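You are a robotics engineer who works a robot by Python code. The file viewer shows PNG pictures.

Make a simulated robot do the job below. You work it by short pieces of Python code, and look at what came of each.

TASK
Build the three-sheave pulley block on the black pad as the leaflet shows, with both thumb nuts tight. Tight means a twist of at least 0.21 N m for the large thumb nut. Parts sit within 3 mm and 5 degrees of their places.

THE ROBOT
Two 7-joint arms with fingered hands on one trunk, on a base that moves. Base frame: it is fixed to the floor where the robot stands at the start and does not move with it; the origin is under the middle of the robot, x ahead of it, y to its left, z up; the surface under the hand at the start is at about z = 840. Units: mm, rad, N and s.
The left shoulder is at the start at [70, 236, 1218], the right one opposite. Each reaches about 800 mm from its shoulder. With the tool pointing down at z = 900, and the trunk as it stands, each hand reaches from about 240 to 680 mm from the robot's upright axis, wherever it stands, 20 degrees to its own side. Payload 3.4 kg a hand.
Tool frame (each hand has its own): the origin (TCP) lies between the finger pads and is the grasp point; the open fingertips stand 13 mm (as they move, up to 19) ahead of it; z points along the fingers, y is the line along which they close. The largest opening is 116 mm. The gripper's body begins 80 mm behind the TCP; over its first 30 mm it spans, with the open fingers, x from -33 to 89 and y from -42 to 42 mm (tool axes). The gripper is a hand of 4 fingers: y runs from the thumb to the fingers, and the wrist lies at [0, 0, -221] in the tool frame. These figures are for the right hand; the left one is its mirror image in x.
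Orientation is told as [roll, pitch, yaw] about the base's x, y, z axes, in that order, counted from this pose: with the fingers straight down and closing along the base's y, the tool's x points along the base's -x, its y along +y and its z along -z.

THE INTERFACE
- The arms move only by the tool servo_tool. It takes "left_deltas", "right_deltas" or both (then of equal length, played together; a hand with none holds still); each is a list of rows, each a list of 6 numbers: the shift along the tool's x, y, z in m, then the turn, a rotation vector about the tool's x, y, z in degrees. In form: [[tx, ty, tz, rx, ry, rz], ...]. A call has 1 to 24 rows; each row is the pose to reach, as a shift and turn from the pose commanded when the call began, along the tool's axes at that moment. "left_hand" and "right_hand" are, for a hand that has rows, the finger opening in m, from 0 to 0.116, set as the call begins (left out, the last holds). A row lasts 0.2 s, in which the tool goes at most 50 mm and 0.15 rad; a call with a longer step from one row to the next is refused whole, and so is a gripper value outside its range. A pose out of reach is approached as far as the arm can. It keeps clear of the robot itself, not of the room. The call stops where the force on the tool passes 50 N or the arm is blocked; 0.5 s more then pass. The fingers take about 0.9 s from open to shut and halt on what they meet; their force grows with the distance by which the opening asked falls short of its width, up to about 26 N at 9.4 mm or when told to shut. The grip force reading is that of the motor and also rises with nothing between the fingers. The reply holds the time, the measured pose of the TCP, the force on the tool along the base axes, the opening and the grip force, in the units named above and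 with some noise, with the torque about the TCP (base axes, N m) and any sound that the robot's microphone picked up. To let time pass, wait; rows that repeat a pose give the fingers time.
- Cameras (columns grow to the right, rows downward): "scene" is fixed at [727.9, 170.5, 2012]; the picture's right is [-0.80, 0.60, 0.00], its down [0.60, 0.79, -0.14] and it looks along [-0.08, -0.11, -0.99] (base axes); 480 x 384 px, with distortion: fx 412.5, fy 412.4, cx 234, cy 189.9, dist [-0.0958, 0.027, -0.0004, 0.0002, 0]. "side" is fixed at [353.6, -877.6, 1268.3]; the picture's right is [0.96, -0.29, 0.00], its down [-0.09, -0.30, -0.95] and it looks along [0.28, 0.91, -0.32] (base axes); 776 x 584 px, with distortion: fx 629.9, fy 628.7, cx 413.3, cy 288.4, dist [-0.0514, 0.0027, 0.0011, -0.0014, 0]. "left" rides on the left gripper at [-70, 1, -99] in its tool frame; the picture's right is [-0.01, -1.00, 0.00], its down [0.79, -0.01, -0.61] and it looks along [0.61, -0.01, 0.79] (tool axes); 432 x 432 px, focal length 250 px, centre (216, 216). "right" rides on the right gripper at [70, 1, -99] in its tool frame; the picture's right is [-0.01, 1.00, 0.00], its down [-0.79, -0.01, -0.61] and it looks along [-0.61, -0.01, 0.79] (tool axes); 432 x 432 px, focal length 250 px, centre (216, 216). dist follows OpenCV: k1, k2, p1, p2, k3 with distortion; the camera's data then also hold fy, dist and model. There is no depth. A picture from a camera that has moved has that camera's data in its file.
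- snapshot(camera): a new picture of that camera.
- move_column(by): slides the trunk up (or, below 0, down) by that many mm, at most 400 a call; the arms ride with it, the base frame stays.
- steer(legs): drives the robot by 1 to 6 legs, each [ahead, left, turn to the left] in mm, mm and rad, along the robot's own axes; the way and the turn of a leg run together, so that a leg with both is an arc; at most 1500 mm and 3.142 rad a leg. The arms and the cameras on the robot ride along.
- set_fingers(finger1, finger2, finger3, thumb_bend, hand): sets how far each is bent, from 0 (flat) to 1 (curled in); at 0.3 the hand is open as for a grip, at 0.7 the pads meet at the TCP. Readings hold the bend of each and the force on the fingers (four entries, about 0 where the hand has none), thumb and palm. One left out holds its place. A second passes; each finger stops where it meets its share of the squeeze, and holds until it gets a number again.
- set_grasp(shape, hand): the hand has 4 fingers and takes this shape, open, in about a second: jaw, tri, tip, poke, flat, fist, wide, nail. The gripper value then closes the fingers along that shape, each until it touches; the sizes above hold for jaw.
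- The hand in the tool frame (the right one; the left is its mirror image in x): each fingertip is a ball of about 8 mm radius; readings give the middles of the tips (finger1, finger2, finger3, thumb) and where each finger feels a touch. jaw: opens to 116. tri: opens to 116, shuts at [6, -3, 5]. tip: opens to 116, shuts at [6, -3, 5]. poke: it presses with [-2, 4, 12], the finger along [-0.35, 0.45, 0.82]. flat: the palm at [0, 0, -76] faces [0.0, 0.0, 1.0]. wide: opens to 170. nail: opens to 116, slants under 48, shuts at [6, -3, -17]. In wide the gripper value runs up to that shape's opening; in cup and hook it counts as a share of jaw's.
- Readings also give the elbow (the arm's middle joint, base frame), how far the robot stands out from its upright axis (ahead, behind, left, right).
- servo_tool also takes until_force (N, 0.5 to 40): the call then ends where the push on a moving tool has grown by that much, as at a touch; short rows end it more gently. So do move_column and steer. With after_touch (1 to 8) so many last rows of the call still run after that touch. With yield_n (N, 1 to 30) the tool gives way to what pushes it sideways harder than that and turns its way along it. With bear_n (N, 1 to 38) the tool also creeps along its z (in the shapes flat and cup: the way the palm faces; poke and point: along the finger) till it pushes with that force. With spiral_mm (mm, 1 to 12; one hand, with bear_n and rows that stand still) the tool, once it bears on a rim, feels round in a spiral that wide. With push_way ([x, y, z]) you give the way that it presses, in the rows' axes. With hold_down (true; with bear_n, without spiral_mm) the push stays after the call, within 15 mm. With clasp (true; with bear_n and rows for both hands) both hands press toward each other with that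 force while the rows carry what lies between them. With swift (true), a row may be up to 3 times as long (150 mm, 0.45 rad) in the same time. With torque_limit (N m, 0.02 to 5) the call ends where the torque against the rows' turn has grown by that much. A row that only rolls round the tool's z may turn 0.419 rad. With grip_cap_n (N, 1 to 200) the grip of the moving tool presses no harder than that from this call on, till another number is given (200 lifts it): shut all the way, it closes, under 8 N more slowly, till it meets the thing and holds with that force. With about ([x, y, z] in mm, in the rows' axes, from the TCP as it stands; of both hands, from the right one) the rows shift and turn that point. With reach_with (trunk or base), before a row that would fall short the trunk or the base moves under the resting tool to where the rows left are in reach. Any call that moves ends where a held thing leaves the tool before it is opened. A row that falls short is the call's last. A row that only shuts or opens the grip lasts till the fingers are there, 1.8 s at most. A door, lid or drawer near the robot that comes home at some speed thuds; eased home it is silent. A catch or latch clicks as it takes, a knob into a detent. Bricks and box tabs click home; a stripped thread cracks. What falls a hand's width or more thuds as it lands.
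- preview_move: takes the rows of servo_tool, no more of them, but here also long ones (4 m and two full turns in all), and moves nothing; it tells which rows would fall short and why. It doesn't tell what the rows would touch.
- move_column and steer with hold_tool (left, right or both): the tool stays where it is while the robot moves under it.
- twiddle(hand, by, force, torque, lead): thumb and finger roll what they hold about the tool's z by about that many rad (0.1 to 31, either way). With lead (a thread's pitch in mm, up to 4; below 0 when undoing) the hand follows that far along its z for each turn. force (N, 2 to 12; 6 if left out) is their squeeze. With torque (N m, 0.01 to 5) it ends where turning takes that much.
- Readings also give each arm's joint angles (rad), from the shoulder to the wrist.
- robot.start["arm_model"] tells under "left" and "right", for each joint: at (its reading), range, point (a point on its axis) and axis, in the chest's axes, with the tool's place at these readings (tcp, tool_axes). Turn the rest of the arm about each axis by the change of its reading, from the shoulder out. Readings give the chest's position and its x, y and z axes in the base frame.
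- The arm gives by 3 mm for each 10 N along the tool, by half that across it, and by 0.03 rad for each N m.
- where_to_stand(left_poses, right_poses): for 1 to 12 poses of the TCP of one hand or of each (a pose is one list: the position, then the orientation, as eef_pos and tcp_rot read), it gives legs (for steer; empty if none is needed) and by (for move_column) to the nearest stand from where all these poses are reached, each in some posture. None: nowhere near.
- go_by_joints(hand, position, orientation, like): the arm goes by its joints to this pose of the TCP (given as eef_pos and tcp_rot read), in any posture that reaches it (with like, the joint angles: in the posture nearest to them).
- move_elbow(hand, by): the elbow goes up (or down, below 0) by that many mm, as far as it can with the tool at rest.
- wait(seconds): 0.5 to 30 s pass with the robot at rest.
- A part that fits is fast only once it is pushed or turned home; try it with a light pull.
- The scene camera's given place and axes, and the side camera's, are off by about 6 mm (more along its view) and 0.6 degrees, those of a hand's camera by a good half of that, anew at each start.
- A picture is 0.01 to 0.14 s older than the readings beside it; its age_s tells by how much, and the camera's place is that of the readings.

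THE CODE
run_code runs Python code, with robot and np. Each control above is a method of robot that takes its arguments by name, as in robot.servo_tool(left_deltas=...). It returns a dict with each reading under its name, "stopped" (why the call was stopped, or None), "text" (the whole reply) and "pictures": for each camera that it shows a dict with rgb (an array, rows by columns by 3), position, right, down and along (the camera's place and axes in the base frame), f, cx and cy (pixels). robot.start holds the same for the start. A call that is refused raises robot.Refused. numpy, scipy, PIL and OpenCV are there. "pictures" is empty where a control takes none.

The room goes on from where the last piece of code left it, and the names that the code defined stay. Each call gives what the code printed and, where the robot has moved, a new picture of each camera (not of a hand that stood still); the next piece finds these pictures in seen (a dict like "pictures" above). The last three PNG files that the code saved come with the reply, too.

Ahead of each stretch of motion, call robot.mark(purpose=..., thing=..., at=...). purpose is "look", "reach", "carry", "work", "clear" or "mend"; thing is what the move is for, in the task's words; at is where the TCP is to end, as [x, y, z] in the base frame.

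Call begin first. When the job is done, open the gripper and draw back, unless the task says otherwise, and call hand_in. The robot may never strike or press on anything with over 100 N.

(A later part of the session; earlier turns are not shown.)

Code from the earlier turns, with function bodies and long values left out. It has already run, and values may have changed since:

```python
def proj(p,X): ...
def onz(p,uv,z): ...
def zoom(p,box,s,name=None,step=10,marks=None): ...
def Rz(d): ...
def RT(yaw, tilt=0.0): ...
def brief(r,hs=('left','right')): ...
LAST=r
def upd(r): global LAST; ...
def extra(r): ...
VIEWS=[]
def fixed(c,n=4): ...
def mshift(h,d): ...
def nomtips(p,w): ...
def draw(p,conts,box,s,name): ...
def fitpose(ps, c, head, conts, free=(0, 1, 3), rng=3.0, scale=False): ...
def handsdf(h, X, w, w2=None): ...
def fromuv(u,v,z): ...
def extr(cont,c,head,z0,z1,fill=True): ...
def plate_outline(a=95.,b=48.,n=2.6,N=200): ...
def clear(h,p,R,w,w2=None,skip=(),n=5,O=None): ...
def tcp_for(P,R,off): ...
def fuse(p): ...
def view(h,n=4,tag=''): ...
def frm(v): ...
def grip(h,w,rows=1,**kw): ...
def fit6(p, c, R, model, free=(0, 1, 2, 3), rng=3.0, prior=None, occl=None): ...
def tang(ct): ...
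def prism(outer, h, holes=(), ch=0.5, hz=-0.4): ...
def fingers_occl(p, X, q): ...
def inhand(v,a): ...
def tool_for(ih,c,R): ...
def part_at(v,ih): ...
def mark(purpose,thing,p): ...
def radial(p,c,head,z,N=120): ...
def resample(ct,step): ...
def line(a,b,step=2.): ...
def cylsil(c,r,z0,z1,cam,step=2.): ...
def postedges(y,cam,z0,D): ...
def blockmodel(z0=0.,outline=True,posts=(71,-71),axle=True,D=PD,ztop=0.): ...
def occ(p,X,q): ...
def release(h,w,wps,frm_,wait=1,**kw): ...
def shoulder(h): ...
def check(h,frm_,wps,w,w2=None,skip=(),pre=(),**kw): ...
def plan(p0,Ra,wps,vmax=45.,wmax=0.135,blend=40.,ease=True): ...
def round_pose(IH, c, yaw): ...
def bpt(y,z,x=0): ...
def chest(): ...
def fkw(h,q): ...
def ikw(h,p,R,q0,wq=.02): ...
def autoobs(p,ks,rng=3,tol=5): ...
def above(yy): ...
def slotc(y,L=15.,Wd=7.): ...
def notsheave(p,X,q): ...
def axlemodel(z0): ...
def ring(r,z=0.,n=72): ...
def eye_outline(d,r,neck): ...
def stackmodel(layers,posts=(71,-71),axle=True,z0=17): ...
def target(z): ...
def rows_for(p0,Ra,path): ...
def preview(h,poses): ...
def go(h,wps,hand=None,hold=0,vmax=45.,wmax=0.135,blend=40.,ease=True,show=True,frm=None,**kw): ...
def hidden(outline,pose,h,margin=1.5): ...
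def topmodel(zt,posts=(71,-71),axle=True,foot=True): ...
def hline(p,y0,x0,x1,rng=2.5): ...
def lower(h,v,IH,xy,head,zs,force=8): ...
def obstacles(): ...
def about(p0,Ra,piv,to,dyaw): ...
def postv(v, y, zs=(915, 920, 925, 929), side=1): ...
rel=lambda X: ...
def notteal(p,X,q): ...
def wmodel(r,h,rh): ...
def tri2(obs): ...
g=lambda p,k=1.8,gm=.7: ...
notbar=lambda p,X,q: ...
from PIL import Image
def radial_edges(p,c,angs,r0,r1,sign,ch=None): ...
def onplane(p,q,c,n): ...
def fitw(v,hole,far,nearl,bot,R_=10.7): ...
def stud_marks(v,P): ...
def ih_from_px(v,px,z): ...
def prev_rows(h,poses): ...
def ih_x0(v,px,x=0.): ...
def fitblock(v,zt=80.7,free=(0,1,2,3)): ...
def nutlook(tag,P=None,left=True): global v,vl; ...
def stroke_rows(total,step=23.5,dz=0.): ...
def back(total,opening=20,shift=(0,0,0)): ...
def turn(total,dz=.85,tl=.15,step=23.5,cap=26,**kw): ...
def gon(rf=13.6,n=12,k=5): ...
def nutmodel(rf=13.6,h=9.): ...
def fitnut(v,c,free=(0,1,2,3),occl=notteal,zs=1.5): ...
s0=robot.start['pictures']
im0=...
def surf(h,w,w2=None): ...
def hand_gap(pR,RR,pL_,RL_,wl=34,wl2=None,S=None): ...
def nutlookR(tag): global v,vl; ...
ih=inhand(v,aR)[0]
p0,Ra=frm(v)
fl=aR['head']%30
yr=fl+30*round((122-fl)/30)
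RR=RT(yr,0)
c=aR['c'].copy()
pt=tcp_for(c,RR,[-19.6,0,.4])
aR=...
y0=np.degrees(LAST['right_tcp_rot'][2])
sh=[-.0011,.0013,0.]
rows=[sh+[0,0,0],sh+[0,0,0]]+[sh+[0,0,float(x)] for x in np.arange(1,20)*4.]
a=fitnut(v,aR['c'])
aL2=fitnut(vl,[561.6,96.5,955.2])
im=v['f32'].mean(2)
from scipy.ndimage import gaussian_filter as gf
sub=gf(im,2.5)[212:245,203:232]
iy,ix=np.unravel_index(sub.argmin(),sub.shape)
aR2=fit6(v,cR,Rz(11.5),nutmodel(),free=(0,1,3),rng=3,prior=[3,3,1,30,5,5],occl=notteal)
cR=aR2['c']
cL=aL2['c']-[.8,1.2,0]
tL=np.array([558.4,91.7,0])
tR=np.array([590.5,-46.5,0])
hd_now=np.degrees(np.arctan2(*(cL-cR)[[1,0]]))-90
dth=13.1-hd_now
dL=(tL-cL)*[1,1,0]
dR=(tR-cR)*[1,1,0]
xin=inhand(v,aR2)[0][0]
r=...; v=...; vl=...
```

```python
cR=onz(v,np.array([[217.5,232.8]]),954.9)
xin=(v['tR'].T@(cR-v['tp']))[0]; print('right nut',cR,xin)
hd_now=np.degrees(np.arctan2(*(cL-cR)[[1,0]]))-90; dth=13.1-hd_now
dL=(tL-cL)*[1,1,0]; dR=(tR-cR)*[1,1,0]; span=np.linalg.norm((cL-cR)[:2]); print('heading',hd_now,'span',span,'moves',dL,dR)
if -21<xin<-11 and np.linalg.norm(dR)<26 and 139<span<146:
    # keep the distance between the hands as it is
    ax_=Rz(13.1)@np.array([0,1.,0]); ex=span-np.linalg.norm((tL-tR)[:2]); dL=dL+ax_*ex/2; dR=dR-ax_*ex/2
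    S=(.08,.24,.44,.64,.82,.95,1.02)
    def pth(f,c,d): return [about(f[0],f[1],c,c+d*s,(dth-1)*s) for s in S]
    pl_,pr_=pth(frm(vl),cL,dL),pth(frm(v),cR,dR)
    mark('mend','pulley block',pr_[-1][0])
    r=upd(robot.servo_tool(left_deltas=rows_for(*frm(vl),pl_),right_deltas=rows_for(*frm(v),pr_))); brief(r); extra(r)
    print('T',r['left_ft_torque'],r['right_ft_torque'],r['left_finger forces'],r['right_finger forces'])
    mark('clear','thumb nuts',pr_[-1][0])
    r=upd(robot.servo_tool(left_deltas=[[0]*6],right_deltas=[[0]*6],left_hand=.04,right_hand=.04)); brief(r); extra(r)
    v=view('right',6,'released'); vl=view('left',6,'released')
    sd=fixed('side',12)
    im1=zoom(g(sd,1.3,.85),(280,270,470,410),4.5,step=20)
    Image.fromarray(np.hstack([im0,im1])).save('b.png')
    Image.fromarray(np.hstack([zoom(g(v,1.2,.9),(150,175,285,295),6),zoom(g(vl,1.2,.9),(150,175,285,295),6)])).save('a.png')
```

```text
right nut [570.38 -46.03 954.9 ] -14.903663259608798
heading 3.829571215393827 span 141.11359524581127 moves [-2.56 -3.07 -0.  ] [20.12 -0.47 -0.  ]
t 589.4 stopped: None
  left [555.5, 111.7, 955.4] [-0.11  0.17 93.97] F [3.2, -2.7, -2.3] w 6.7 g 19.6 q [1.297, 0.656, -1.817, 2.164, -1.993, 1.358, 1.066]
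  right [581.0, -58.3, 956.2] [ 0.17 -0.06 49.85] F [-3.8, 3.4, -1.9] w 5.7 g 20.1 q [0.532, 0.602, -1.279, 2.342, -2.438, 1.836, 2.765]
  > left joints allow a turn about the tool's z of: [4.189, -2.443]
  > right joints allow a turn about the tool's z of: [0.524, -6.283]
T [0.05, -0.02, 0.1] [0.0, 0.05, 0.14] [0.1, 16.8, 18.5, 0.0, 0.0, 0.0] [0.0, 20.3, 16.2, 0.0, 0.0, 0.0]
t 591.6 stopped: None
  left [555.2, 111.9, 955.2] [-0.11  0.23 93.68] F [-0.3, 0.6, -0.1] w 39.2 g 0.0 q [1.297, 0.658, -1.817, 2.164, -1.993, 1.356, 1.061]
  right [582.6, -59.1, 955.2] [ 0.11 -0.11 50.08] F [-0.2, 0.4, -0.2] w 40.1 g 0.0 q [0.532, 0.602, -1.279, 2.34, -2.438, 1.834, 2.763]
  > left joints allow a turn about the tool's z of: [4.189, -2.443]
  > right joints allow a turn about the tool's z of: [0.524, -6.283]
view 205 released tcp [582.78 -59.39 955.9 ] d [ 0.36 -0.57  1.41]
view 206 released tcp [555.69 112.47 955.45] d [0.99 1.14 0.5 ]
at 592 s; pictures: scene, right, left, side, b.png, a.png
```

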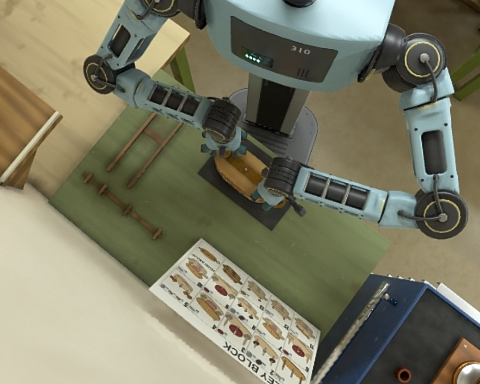

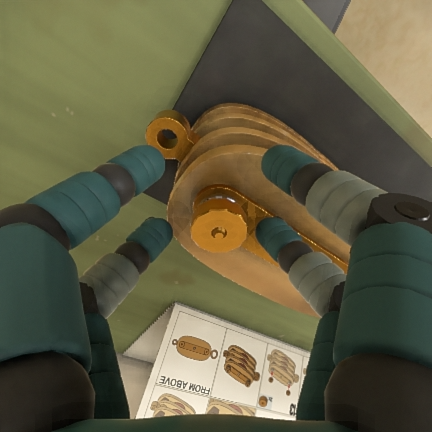

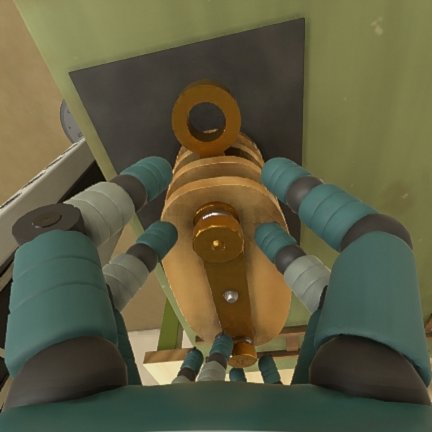

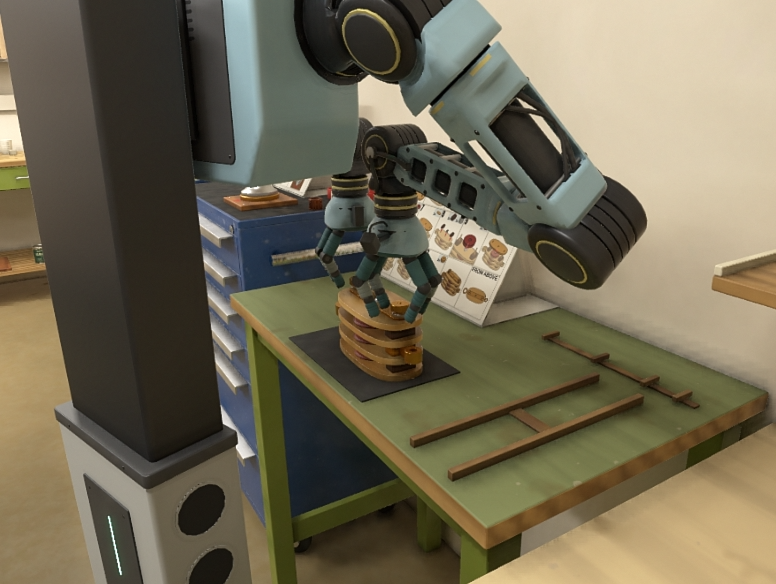

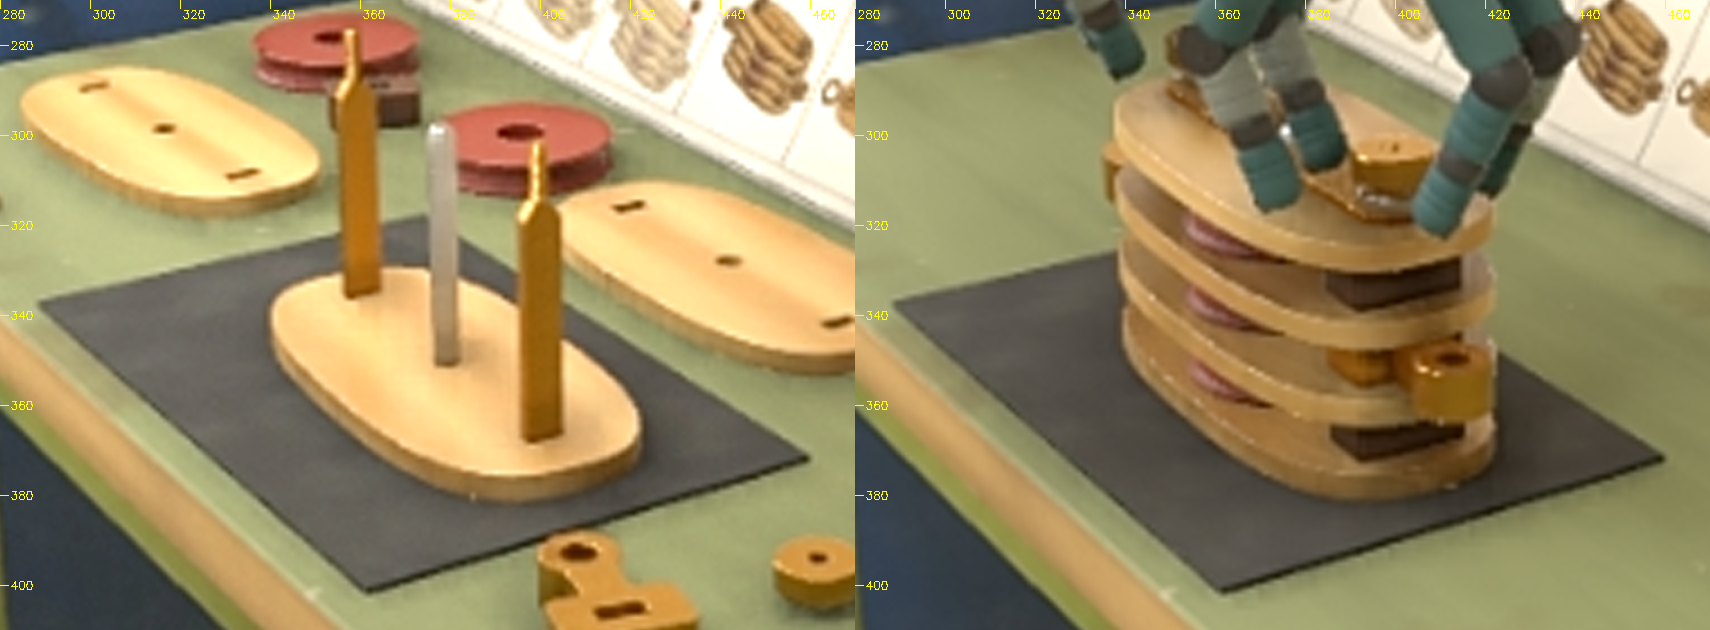

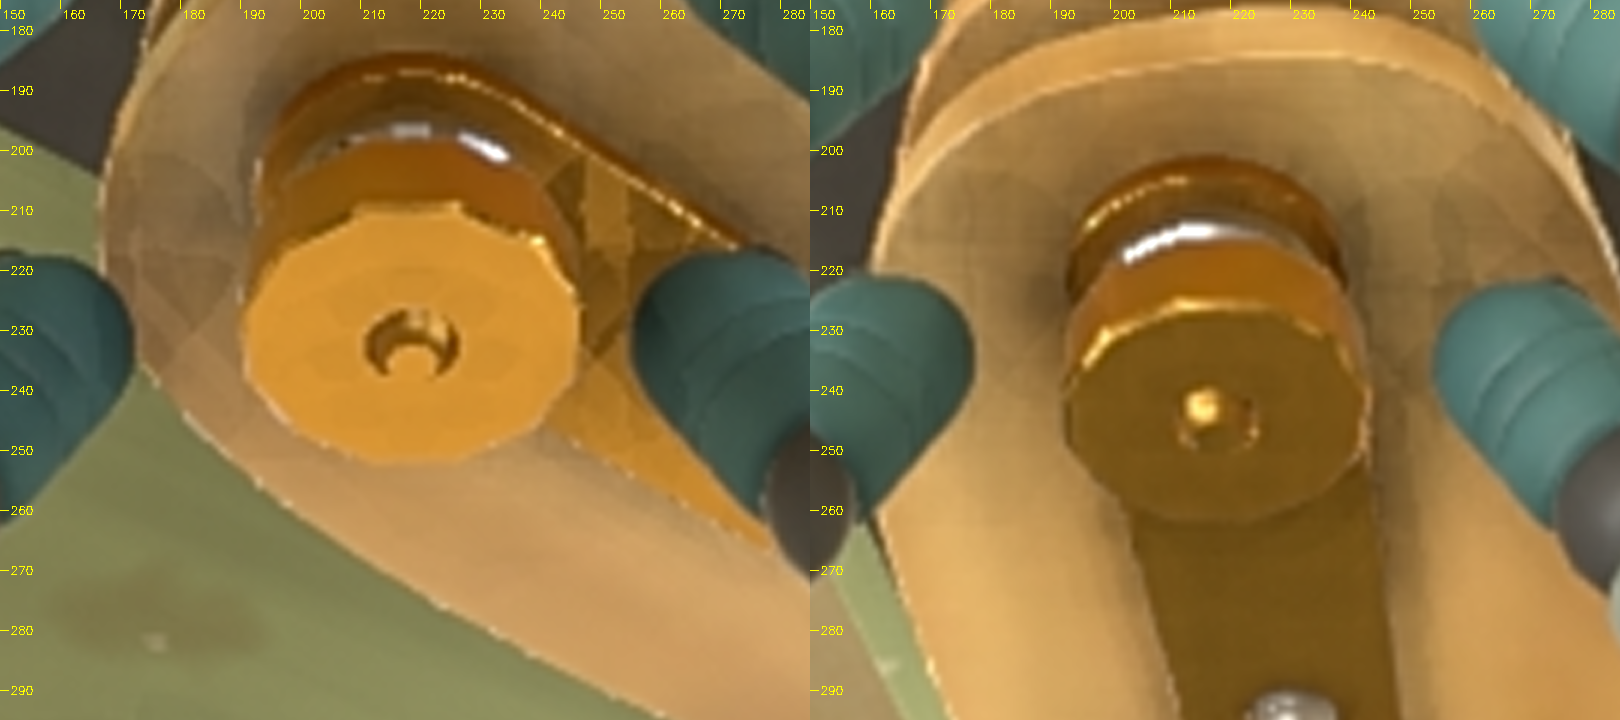

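```python
a1=fitnut(vl,onz(vl,np.array([[218,244.5]]),954.9),zs=1.); a2=fitnut(v,onz(v,np.array([[218.7,232.3]]),954.9),zs=1.)
hd=np.degrees(np.arctan2(*(a1['c']-[.8,1.2,0]-a2['c'])[[1,0]]))-90; print('heading',hd,'flats rel. block',(a1['head']-hd)%30,(a2['head']-hd)%30)
pl0,Rl0=frm(vl); pr0,Rr0=frm(v)
wl=[(pl0+[0,2,34],Rl0),(np.array([520,190,1010.]),RT(97,0)),(np.array([490,285,1015.]),RT(100,0))]
wr=[(pr0+[2,0,34],Rr0),(np.array([660,-85,1000.]),RT(70,0)),(np.array([750,-150,1005.]),RT(95,0))]
def resample(p0,Ra,wps,n):
    for vm in np.arange(60,10,-.5):
        P_=plan(p0,Ra,wps,vmax=vm,wmax=.135*vm/40,blend=16)
        if len(P_)>=n: return P_
PLp,PRp=resample(pl0,Rl0,wl,12),resample(pr0,Rr0,wr,12); n=max(len(PLp),len(PRp))
PLp+= [PLp[-1]]*(n-len(PLp)); PRp+=[PRp[-1]]*(n-len(PRp))
print(np.round([p-pl0 for p,_ in PLp[:5]]),np.round([p-pr0 for p,_ in PRp[:5]]))
lr,rr=rows_for(pl0,Rl0,PLp),rows_for(pr0,Rr0,PRp)
t=robot.preview_move(left_deltas=lr,right_deltas=rr)['text']; print(t.split('\n')[0])
if t.startswith('every row'):
    mark('clear','pulley block',wr[-1][0])
    r=upd(robot.servo_tool(left_deltas=lr,right_deltas=rr,left_hand=.06,right_hand=.06)); brief(r); extra(r)
    sd=fixed('side',12); sc=fixed('scene',12)
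    zoom(g(sd,1.3,.85),(315,255,445,395),7,'a.png',step=20)
    zoom(g(sc,1.2,.9),(185,120,315,240),7,'b.png',step=20)
```

```text
nut [558.17  92.15 955.9 ] flat normal 2.9 e 0.11 86
nut [590.17 -46.27 955.34] flat normal 22.0 e 0.189 84
heading 13.445145139038033 flats rel. block 19.464026789262228 8.588868309732689
[[  0.   1.  11.]
 [ -1.   4.  29.]
 [ -9.  21.  39.]
 [-19.  42.  45.]
 [-29.  64.  51.]] [[  1.   0.  13.]
 [  6.  -1.  32.]
 [ 26.  -8.  37.]
 [ 48. -16.  40.]
 [ 70. -23.  43.]]
every row is in reach
t 594.4 stopped: None
  left [489.5, 283.8, 1016.7] [ -0.06   0.06 100.04] F [-0.8, 0.0, 0.0] w 59.3 g 0.1 q [1.407, 1.319, -1.7, 2.258, -1.789, 1.374, 0.557]
  right [750.8, -149.6, 1006.4] [ 0.06  0.17 94.42] F [-1.2, 0.1, -0.7] w 59.2 g 0.1 q [0.668, 1.22, -0.977, 2.327, -1.958, 1.564, 1.525]
  > left joints allow a turn about the tool's z of: [3.491, -2.443]
  > right joints allow a turn about the tool's z of: [1.745, -4.538]
at 594 s; pictures: scene, right, left, side, a.png, b.png
```

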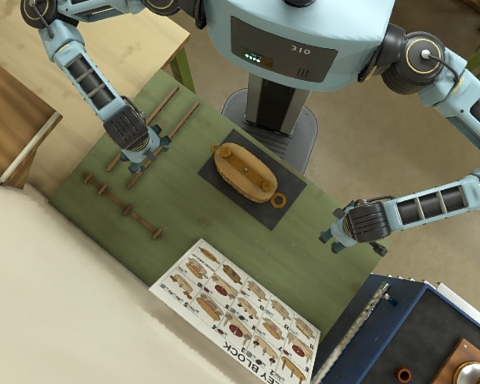

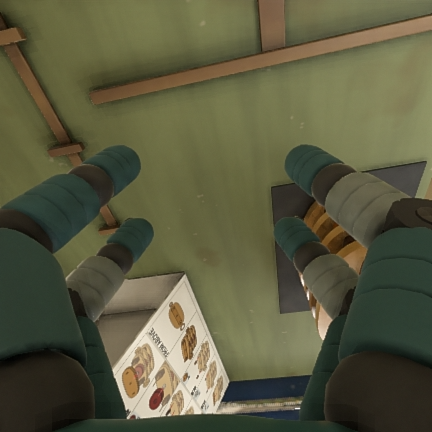

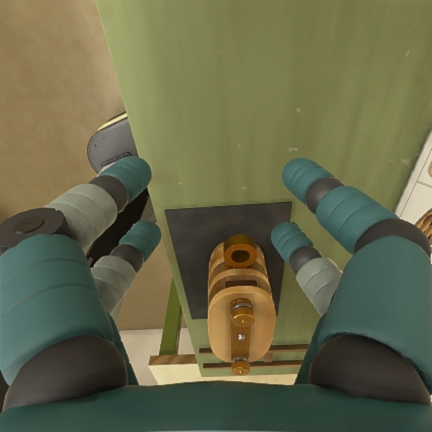

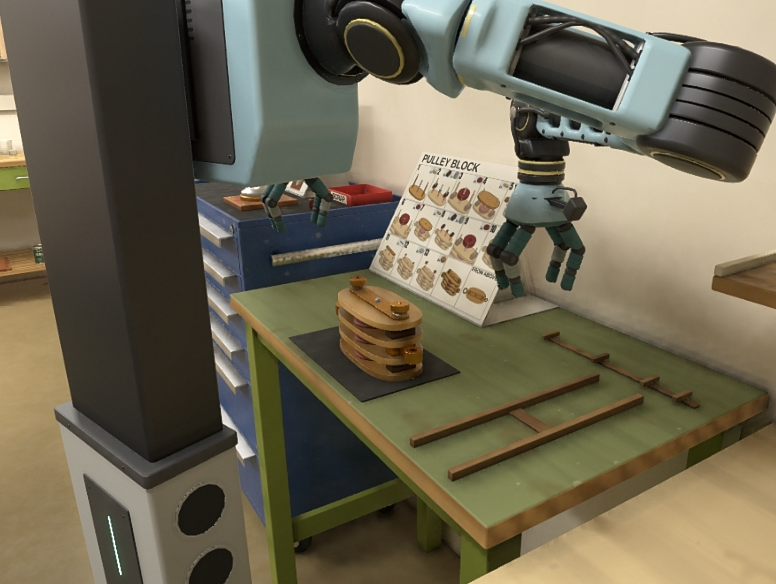

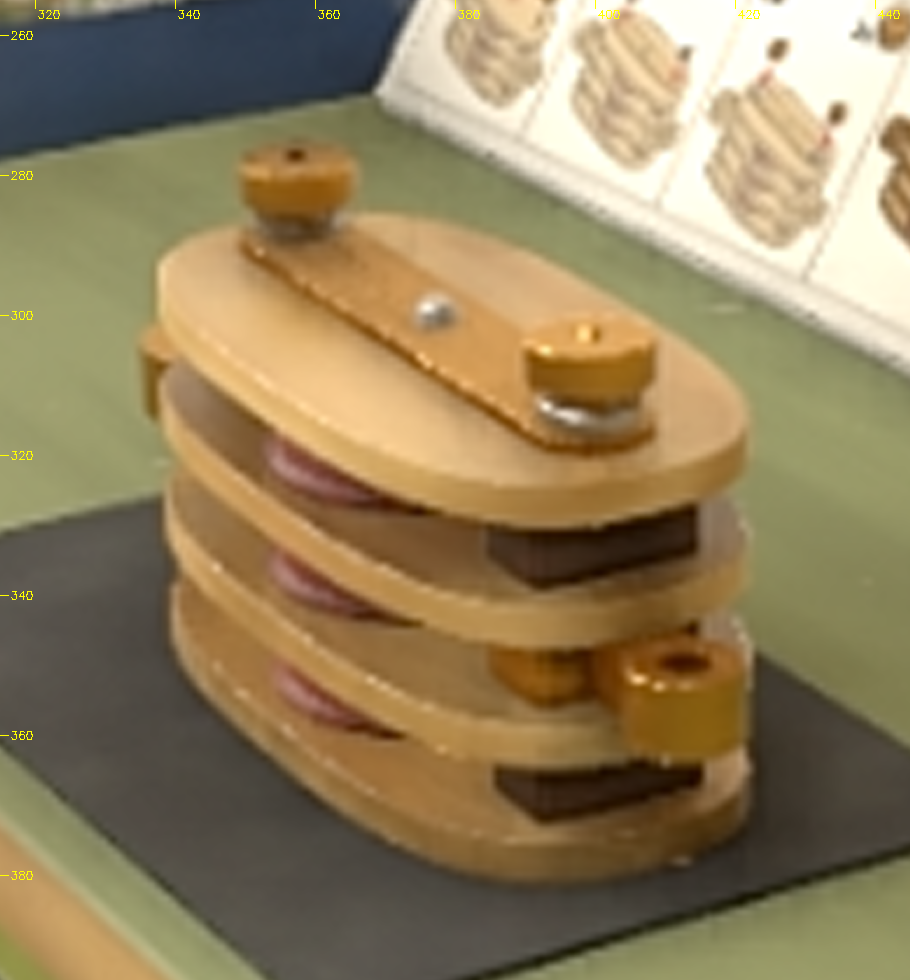

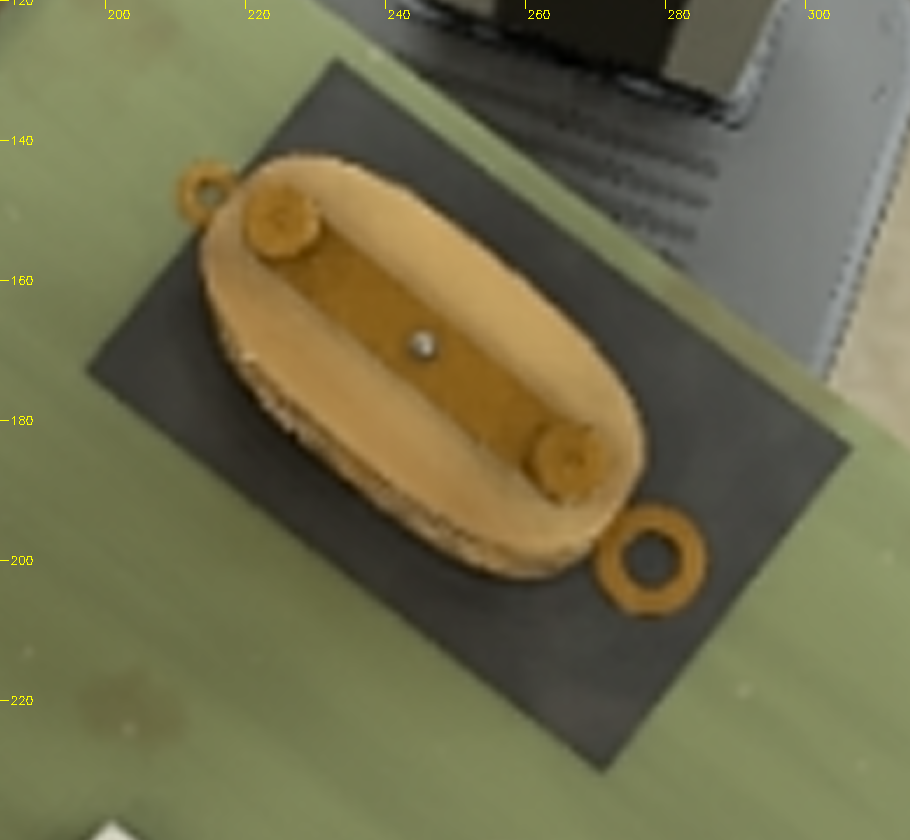

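```python
A=np.hstack([s0['scene']['rgb'],np.clip(sc['rgb'],0,255).astype('uint8')]); Image.fromarray(A).resize((1920,768),Image.BICUBIC).save('a.png')
B=np.hstack([s0['side']['rgb'][120:520,200:776],np.clip(sd['rgb'],0,255).astype('uint8')[120:520,200:776]]); Image.fromarray(B).resize((1843,640),Image.BICUBIC).save('b.png')
im=zoom(g(VIEWS[205],1.1,.95),(150,295,320,420),6,step=0); Image.fromarray(im[::-1,::-1].copy()).save('c.png')
```

```text
at 594 s; pictures: a.png, b.png, c.png
```

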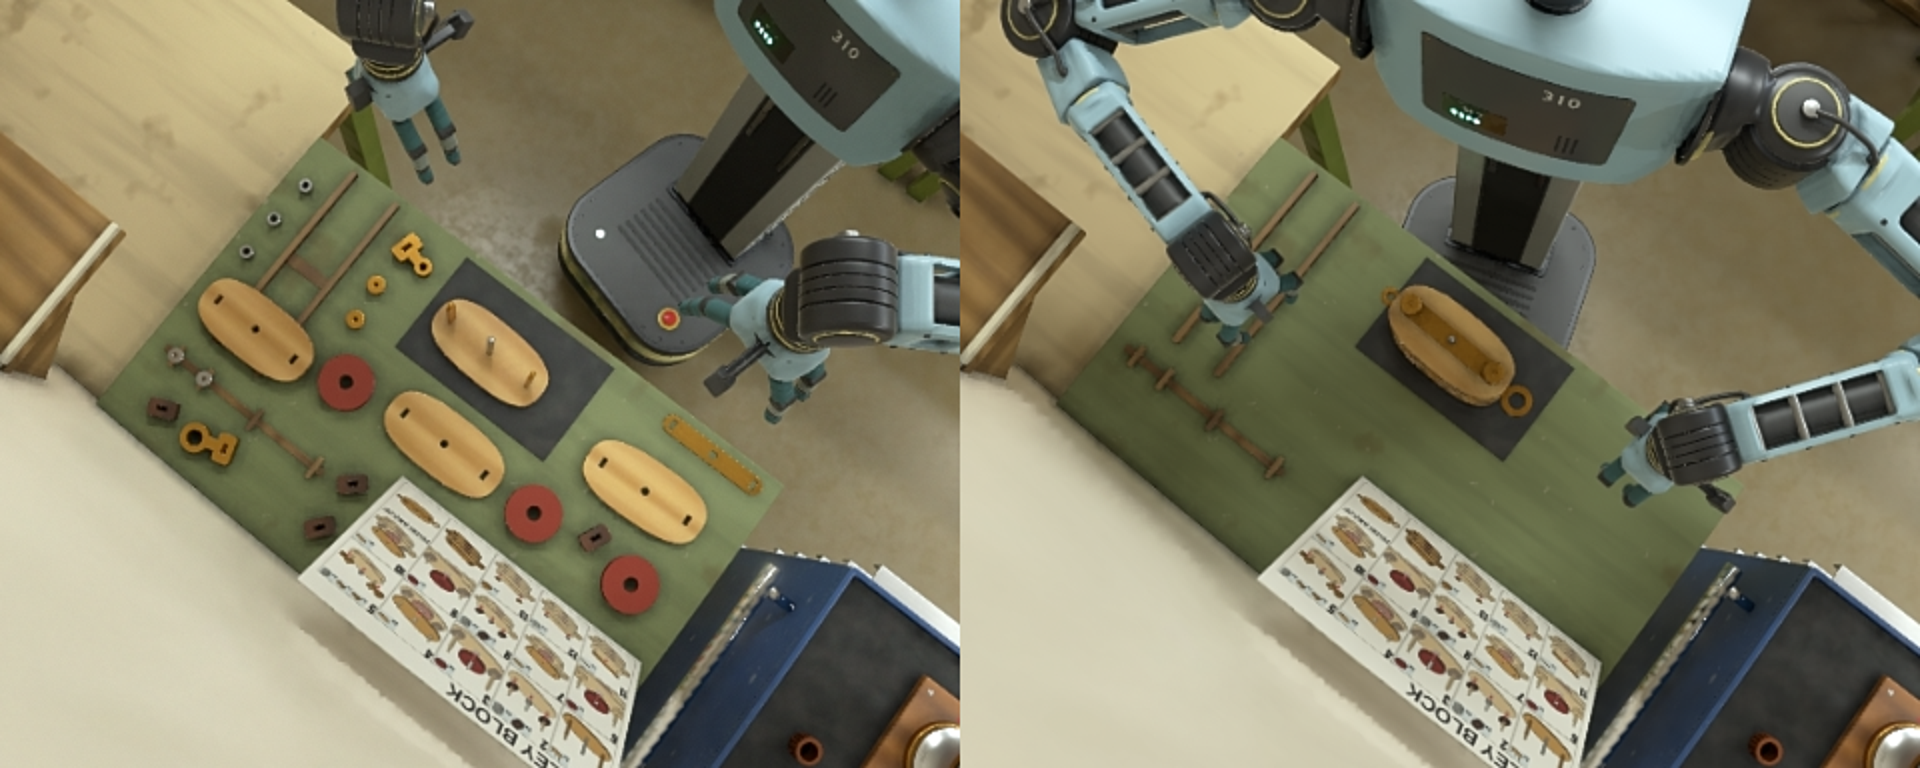

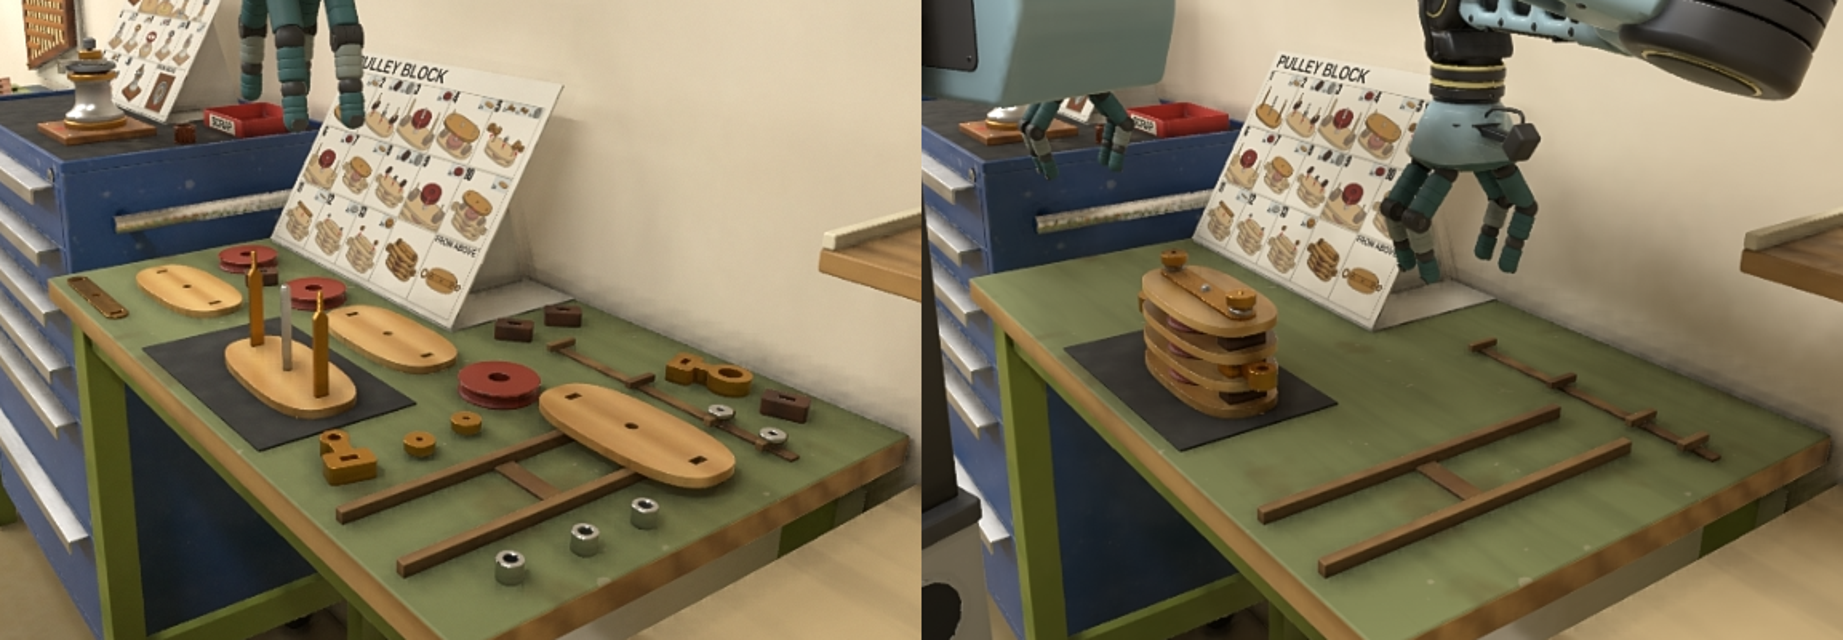

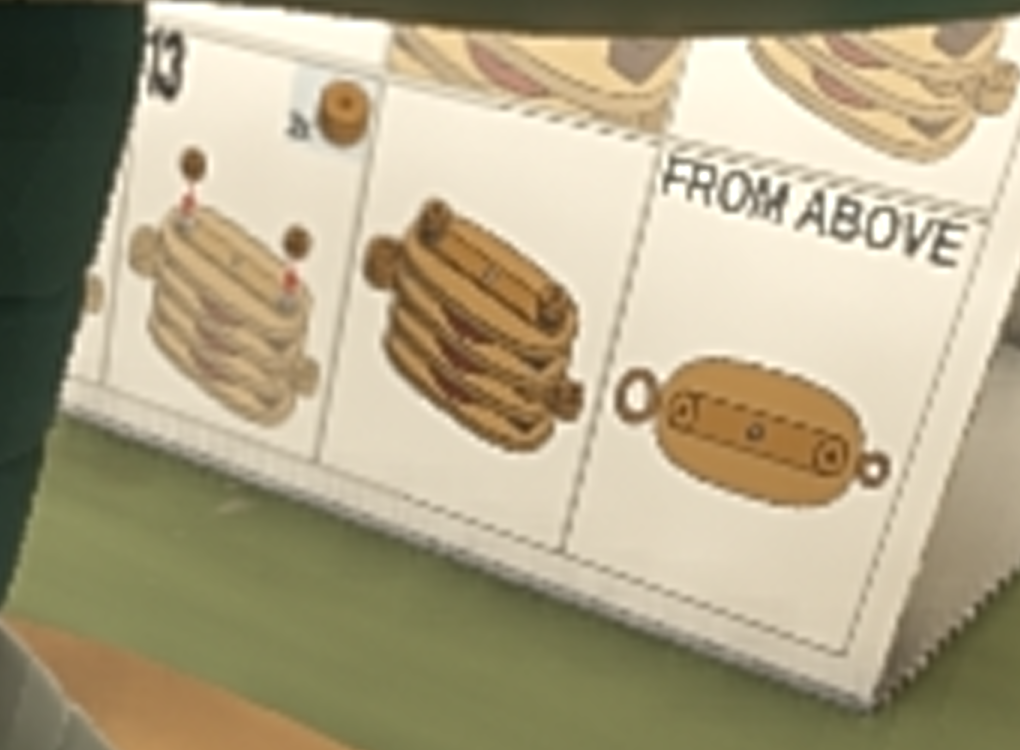

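Request:
hand_in()

```text
Handed in.
```

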